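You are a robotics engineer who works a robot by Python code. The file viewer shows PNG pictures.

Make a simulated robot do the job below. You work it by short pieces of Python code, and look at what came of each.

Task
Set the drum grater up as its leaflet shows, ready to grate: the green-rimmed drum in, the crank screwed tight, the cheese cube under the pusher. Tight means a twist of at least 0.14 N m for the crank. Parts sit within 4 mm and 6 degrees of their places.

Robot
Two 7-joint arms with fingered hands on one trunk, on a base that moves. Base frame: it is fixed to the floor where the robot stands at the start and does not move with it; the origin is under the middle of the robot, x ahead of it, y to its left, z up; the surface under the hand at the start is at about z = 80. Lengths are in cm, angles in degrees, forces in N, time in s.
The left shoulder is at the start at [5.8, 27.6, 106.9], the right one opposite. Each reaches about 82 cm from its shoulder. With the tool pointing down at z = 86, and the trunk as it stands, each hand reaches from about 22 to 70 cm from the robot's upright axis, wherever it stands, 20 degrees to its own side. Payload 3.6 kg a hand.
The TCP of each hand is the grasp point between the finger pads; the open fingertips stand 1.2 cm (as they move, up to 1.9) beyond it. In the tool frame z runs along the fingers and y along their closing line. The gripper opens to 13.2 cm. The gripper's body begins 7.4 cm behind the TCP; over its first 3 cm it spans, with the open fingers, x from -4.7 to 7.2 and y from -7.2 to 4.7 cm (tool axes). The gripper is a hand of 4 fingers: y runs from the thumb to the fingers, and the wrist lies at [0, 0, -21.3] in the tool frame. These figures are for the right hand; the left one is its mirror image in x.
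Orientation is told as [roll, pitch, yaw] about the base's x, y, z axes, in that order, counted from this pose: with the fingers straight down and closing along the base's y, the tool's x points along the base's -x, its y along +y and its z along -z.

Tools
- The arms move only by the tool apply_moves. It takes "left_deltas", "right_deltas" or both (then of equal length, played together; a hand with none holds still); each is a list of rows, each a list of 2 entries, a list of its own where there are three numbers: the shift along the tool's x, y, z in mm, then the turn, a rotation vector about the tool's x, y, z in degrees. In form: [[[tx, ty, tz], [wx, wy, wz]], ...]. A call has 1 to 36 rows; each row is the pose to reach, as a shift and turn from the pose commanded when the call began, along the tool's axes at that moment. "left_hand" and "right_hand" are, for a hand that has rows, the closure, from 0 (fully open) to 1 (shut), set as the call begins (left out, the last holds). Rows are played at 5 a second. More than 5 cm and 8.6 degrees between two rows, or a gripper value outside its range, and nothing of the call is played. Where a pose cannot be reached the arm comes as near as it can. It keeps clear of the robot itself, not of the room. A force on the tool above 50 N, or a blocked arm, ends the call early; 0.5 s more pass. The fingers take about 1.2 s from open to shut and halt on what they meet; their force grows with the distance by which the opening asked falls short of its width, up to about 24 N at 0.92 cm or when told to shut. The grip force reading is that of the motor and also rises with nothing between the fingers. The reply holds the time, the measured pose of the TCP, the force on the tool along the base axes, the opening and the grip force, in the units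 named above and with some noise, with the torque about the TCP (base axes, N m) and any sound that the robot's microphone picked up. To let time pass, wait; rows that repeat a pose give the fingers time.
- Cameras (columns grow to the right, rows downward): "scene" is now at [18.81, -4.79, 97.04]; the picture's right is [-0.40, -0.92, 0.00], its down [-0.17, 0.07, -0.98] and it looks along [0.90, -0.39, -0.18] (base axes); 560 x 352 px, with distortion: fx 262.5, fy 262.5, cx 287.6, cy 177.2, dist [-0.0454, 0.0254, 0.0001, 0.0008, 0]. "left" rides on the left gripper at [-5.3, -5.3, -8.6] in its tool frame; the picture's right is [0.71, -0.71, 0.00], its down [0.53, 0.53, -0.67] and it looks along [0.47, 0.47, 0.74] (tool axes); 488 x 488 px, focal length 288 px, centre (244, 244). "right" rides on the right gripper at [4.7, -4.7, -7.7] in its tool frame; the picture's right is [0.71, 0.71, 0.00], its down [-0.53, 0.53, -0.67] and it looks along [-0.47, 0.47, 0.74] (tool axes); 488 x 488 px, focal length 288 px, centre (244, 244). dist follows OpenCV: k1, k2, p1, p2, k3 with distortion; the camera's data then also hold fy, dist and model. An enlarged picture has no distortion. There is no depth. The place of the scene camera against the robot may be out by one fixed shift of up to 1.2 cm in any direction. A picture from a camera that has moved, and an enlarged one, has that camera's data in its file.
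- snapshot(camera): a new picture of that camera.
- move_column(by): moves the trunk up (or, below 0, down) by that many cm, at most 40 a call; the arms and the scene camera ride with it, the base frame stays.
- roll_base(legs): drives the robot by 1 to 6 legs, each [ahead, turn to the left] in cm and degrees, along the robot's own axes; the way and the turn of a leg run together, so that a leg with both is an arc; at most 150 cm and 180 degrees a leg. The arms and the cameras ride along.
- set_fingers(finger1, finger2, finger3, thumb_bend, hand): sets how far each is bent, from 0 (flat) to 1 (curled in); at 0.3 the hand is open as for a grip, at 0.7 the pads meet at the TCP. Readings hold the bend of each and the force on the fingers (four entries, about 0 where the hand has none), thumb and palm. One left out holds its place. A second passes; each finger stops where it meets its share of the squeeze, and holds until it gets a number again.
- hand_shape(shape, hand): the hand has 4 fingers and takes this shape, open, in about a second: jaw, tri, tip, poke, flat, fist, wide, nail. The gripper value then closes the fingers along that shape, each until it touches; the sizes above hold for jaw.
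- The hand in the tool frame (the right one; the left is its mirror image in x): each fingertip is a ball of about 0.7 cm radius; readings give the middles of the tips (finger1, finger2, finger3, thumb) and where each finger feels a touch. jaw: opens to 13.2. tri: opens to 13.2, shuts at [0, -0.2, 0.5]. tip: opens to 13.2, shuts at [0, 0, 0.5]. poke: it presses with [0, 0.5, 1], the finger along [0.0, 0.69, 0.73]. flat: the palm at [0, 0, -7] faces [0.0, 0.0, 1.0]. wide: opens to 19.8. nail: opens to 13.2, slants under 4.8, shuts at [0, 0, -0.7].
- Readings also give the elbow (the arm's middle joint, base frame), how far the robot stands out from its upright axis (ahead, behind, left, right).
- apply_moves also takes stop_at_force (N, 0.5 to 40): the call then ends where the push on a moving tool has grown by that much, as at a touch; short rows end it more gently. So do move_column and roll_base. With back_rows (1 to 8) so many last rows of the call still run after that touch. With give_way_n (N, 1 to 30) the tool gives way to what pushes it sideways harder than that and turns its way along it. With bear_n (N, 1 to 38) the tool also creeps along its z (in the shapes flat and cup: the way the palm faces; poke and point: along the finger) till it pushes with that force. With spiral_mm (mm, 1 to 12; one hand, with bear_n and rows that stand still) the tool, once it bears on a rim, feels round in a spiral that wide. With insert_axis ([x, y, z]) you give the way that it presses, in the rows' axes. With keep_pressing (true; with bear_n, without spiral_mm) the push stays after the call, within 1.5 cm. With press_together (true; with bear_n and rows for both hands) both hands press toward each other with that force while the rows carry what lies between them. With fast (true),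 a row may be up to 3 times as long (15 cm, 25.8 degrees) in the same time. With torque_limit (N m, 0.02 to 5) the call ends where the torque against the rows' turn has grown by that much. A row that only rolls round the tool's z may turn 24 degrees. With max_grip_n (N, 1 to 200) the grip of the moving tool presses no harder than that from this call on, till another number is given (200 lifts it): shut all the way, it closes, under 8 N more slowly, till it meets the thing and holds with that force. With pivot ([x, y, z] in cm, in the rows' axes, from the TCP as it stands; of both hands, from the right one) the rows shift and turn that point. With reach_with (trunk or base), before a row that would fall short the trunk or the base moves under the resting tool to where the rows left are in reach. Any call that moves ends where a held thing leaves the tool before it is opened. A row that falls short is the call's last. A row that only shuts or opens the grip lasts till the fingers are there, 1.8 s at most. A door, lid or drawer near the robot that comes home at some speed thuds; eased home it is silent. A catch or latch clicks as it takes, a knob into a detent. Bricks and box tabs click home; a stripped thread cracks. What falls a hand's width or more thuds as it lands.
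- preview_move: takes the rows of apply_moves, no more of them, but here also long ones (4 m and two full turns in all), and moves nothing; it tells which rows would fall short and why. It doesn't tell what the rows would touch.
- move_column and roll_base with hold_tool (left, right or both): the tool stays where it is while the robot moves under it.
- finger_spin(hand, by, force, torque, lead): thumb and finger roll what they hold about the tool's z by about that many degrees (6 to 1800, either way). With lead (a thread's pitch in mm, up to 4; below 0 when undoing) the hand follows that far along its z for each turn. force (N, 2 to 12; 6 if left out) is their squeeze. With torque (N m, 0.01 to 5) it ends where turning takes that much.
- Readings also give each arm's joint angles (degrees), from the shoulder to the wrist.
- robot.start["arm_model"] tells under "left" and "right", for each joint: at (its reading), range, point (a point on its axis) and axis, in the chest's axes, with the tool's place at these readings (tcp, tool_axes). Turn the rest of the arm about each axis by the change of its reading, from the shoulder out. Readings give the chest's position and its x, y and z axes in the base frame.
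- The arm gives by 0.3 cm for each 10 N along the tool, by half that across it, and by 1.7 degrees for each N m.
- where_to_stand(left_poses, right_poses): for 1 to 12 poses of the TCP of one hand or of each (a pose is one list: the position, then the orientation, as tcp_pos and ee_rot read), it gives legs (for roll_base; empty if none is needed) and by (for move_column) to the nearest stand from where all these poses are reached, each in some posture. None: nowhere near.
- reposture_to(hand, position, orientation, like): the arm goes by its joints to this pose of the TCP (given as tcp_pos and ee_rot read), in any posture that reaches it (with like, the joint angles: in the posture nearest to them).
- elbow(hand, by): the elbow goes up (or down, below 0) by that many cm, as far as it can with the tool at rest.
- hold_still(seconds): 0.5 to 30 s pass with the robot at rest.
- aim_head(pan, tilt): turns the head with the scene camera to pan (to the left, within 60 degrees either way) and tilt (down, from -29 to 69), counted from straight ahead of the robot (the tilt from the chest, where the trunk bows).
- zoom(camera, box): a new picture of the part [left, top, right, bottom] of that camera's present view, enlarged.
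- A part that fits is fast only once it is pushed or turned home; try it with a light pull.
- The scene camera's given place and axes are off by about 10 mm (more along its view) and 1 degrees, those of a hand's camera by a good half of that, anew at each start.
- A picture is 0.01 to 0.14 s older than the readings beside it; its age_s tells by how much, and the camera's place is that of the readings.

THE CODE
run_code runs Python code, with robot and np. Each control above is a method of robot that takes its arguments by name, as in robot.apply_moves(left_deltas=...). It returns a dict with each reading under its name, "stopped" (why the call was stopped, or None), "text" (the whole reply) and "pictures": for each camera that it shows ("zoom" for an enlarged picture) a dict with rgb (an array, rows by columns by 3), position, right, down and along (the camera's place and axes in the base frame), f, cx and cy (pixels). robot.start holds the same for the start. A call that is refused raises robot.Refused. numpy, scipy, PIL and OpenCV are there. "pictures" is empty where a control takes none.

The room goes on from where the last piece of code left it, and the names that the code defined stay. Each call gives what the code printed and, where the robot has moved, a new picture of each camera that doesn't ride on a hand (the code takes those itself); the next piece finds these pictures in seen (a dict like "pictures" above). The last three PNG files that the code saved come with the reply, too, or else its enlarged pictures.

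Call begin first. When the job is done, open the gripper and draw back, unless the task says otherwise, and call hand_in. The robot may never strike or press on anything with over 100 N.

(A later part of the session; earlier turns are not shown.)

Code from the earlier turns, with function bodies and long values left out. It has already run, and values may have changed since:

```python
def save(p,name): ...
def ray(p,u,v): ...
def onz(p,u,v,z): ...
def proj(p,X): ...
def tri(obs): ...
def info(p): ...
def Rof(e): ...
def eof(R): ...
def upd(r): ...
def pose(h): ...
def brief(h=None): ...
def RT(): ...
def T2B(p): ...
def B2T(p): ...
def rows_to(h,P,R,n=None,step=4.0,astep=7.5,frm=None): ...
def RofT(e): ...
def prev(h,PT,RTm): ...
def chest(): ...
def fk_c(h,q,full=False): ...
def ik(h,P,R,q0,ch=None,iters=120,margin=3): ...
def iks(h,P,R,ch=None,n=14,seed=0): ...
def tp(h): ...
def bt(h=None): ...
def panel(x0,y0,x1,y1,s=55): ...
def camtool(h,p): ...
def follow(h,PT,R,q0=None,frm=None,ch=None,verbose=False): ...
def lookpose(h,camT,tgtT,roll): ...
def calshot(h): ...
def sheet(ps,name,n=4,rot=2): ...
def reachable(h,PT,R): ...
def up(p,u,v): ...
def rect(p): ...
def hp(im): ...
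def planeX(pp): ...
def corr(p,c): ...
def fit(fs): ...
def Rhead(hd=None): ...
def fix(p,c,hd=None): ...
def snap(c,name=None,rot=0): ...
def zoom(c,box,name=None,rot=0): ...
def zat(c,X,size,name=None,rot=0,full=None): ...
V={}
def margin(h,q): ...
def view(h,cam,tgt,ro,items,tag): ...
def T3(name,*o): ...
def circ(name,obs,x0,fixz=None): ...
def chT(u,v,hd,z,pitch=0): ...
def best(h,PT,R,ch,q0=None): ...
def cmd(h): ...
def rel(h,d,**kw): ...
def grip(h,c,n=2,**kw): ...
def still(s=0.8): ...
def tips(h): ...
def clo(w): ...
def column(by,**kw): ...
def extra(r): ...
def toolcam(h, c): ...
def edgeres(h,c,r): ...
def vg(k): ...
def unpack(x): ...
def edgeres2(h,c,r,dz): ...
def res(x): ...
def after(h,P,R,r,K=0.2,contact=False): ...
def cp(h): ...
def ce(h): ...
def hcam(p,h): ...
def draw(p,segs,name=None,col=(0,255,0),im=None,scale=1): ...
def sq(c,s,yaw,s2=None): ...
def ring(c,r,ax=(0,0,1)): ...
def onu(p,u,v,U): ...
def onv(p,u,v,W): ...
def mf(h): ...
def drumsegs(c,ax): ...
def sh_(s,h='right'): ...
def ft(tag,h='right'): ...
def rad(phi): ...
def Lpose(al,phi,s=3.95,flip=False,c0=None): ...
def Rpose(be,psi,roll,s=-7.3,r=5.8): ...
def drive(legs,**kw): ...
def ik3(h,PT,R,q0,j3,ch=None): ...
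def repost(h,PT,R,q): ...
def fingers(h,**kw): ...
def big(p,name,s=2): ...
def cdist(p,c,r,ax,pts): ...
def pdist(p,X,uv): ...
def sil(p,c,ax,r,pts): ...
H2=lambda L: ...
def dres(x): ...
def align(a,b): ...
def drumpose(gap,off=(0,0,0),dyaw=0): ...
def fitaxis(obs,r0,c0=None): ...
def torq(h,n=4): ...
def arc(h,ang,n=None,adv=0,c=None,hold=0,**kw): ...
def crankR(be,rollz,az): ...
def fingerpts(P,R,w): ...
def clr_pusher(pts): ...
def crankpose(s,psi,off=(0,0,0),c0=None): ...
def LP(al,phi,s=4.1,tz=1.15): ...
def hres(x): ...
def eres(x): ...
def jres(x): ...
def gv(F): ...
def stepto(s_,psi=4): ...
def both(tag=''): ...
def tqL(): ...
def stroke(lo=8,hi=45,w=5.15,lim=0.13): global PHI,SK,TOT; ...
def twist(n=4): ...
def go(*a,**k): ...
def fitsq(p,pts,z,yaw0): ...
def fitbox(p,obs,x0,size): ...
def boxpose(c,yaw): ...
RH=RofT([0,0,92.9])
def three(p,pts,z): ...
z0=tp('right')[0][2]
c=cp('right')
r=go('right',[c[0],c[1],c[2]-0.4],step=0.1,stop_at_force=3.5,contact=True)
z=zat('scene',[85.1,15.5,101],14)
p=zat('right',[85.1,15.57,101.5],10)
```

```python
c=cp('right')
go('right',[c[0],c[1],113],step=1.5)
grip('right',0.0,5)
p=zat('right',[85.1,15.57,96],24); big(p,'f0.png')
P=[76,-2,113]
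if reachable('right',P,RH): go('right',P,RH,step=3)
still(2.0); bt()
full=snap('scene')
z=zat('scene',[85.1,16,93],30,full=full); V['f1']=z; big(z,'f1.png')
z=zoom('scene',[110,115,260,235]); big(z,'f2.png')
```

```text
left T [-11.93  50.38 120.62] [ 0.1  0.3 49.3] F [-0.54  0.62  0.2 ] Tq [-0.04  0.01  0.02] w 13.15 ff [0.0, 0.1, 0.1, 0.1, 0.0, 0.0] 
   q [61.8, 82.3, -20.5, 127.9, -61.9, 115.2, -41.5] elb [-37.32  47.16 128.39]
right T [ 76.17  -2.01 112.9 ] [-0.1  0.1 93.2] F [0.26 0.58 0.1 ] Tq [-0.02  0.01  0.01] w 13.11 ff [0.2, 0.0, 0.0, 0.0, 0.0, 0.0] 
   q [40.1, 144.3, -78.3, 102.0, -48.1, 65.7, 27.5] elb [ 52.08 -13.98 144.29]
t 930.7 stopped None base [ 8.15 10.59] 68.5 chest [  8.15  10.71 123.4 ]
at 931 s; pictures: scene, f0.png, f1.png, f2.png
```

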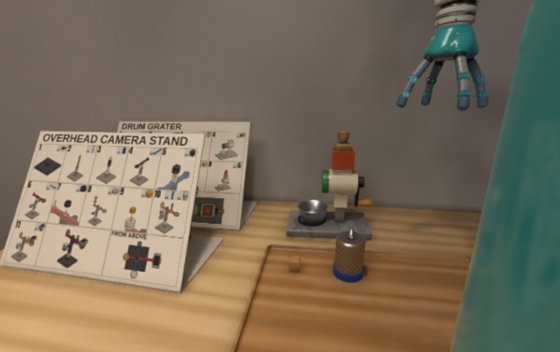

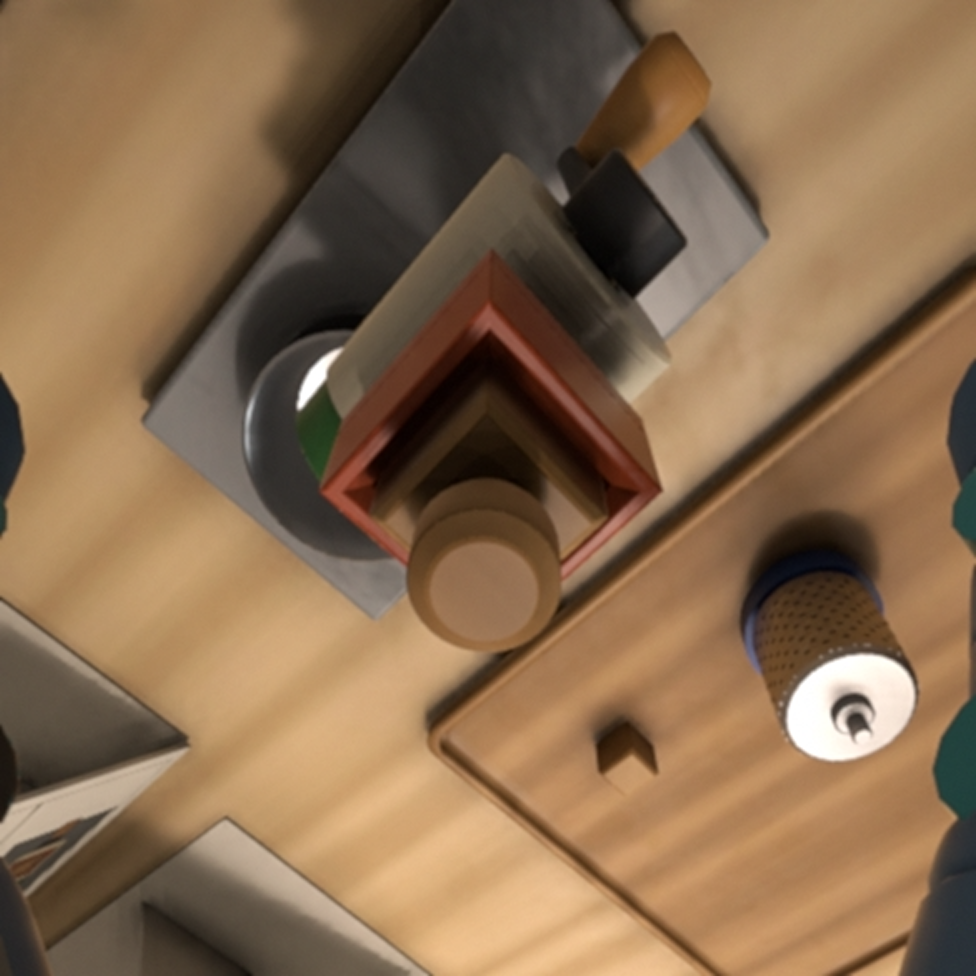

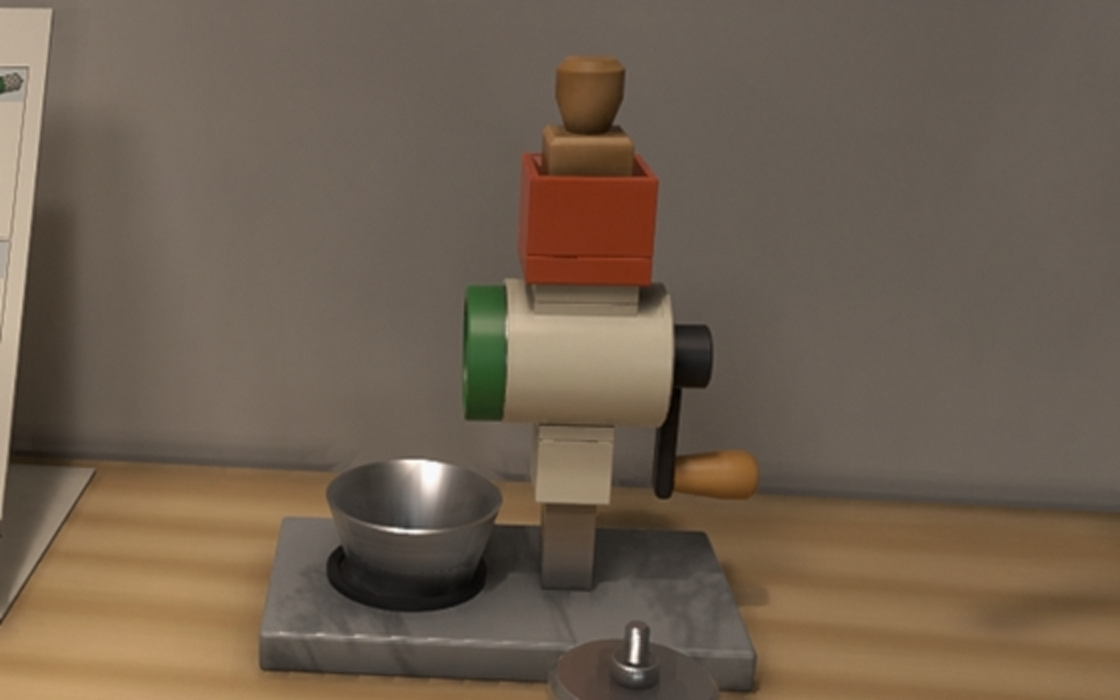

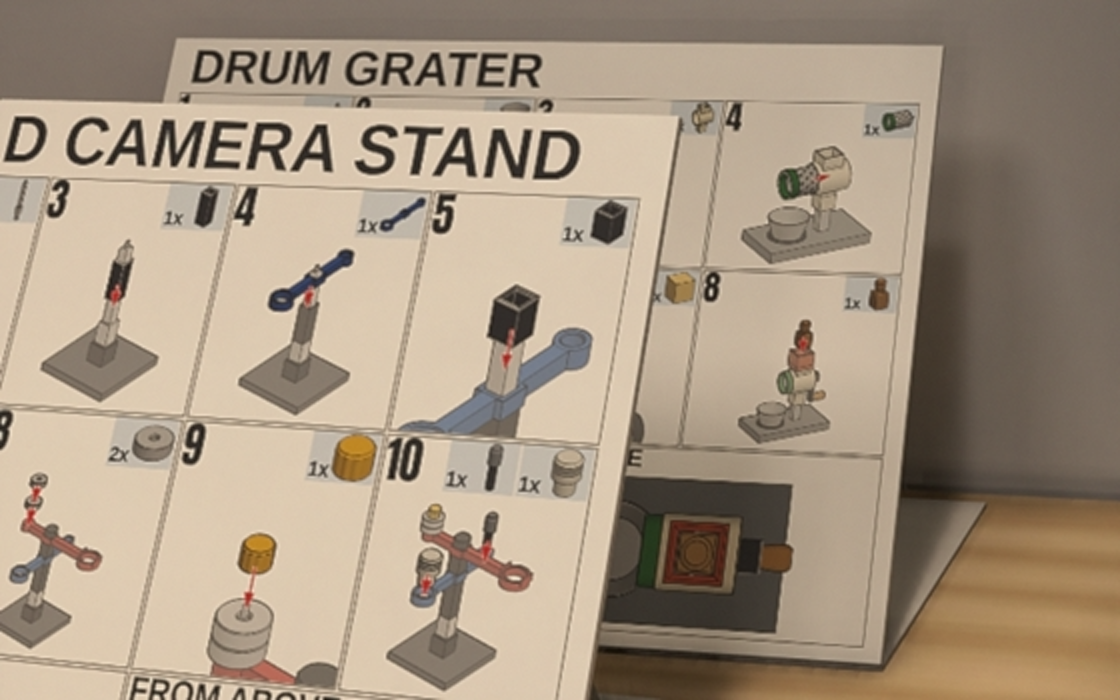

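```python
full=snap('scene')
z=zat('scene',[84.8,22.5,84.5],12,full=full); V['f3']=z; big(z,'f3.png')
z=zat('scene',[85.1,12,91],14,full=full); V['f4']=z; big(z,'f4.png')
p=snap('right'); V['f5']=p; big(p,'f5.png')
```

```text
at 931 s; pictures: f3.png, f4.png, f5.png
```

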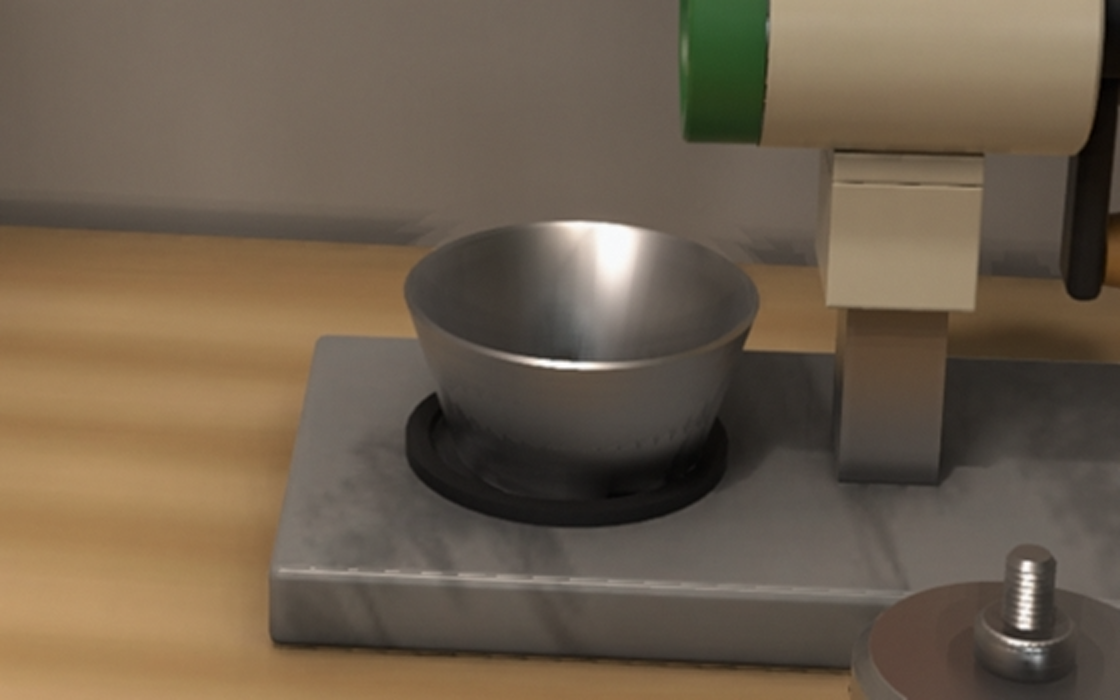

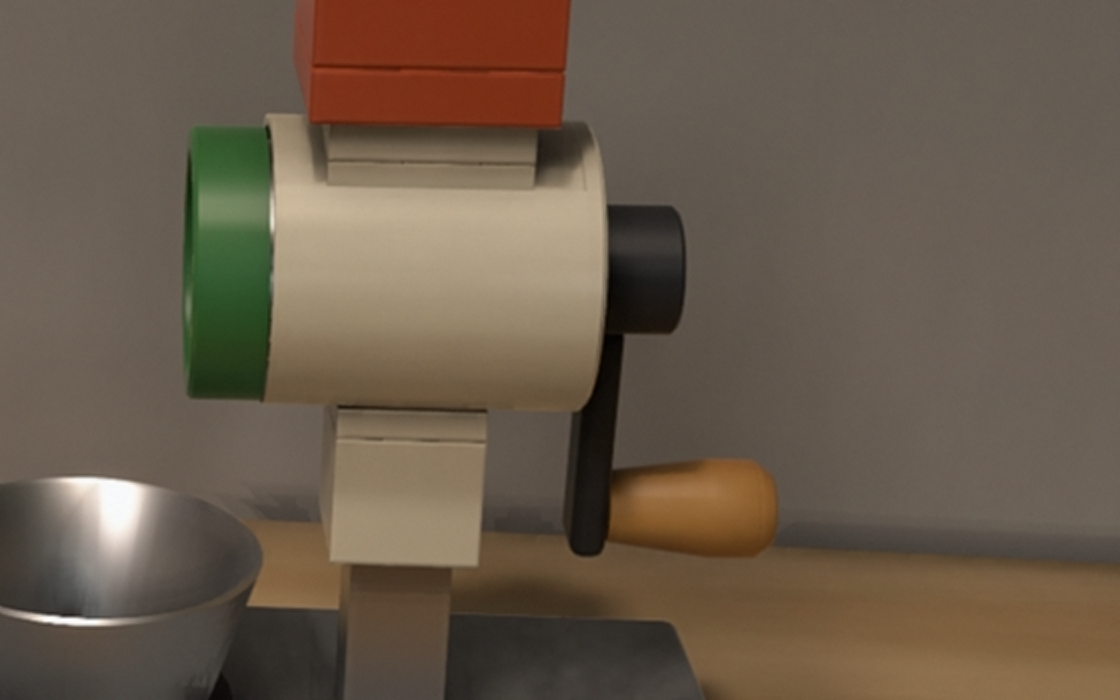

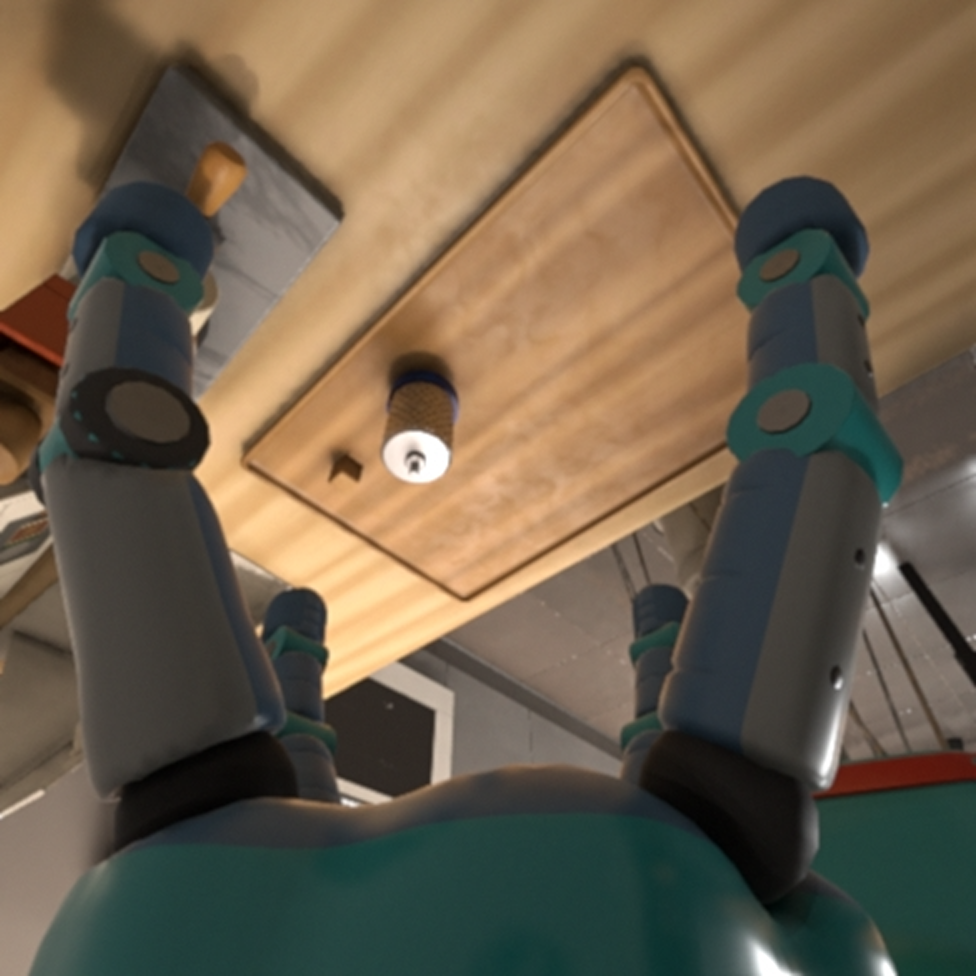

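Request:
hand_in()

```text
Handed in.
```

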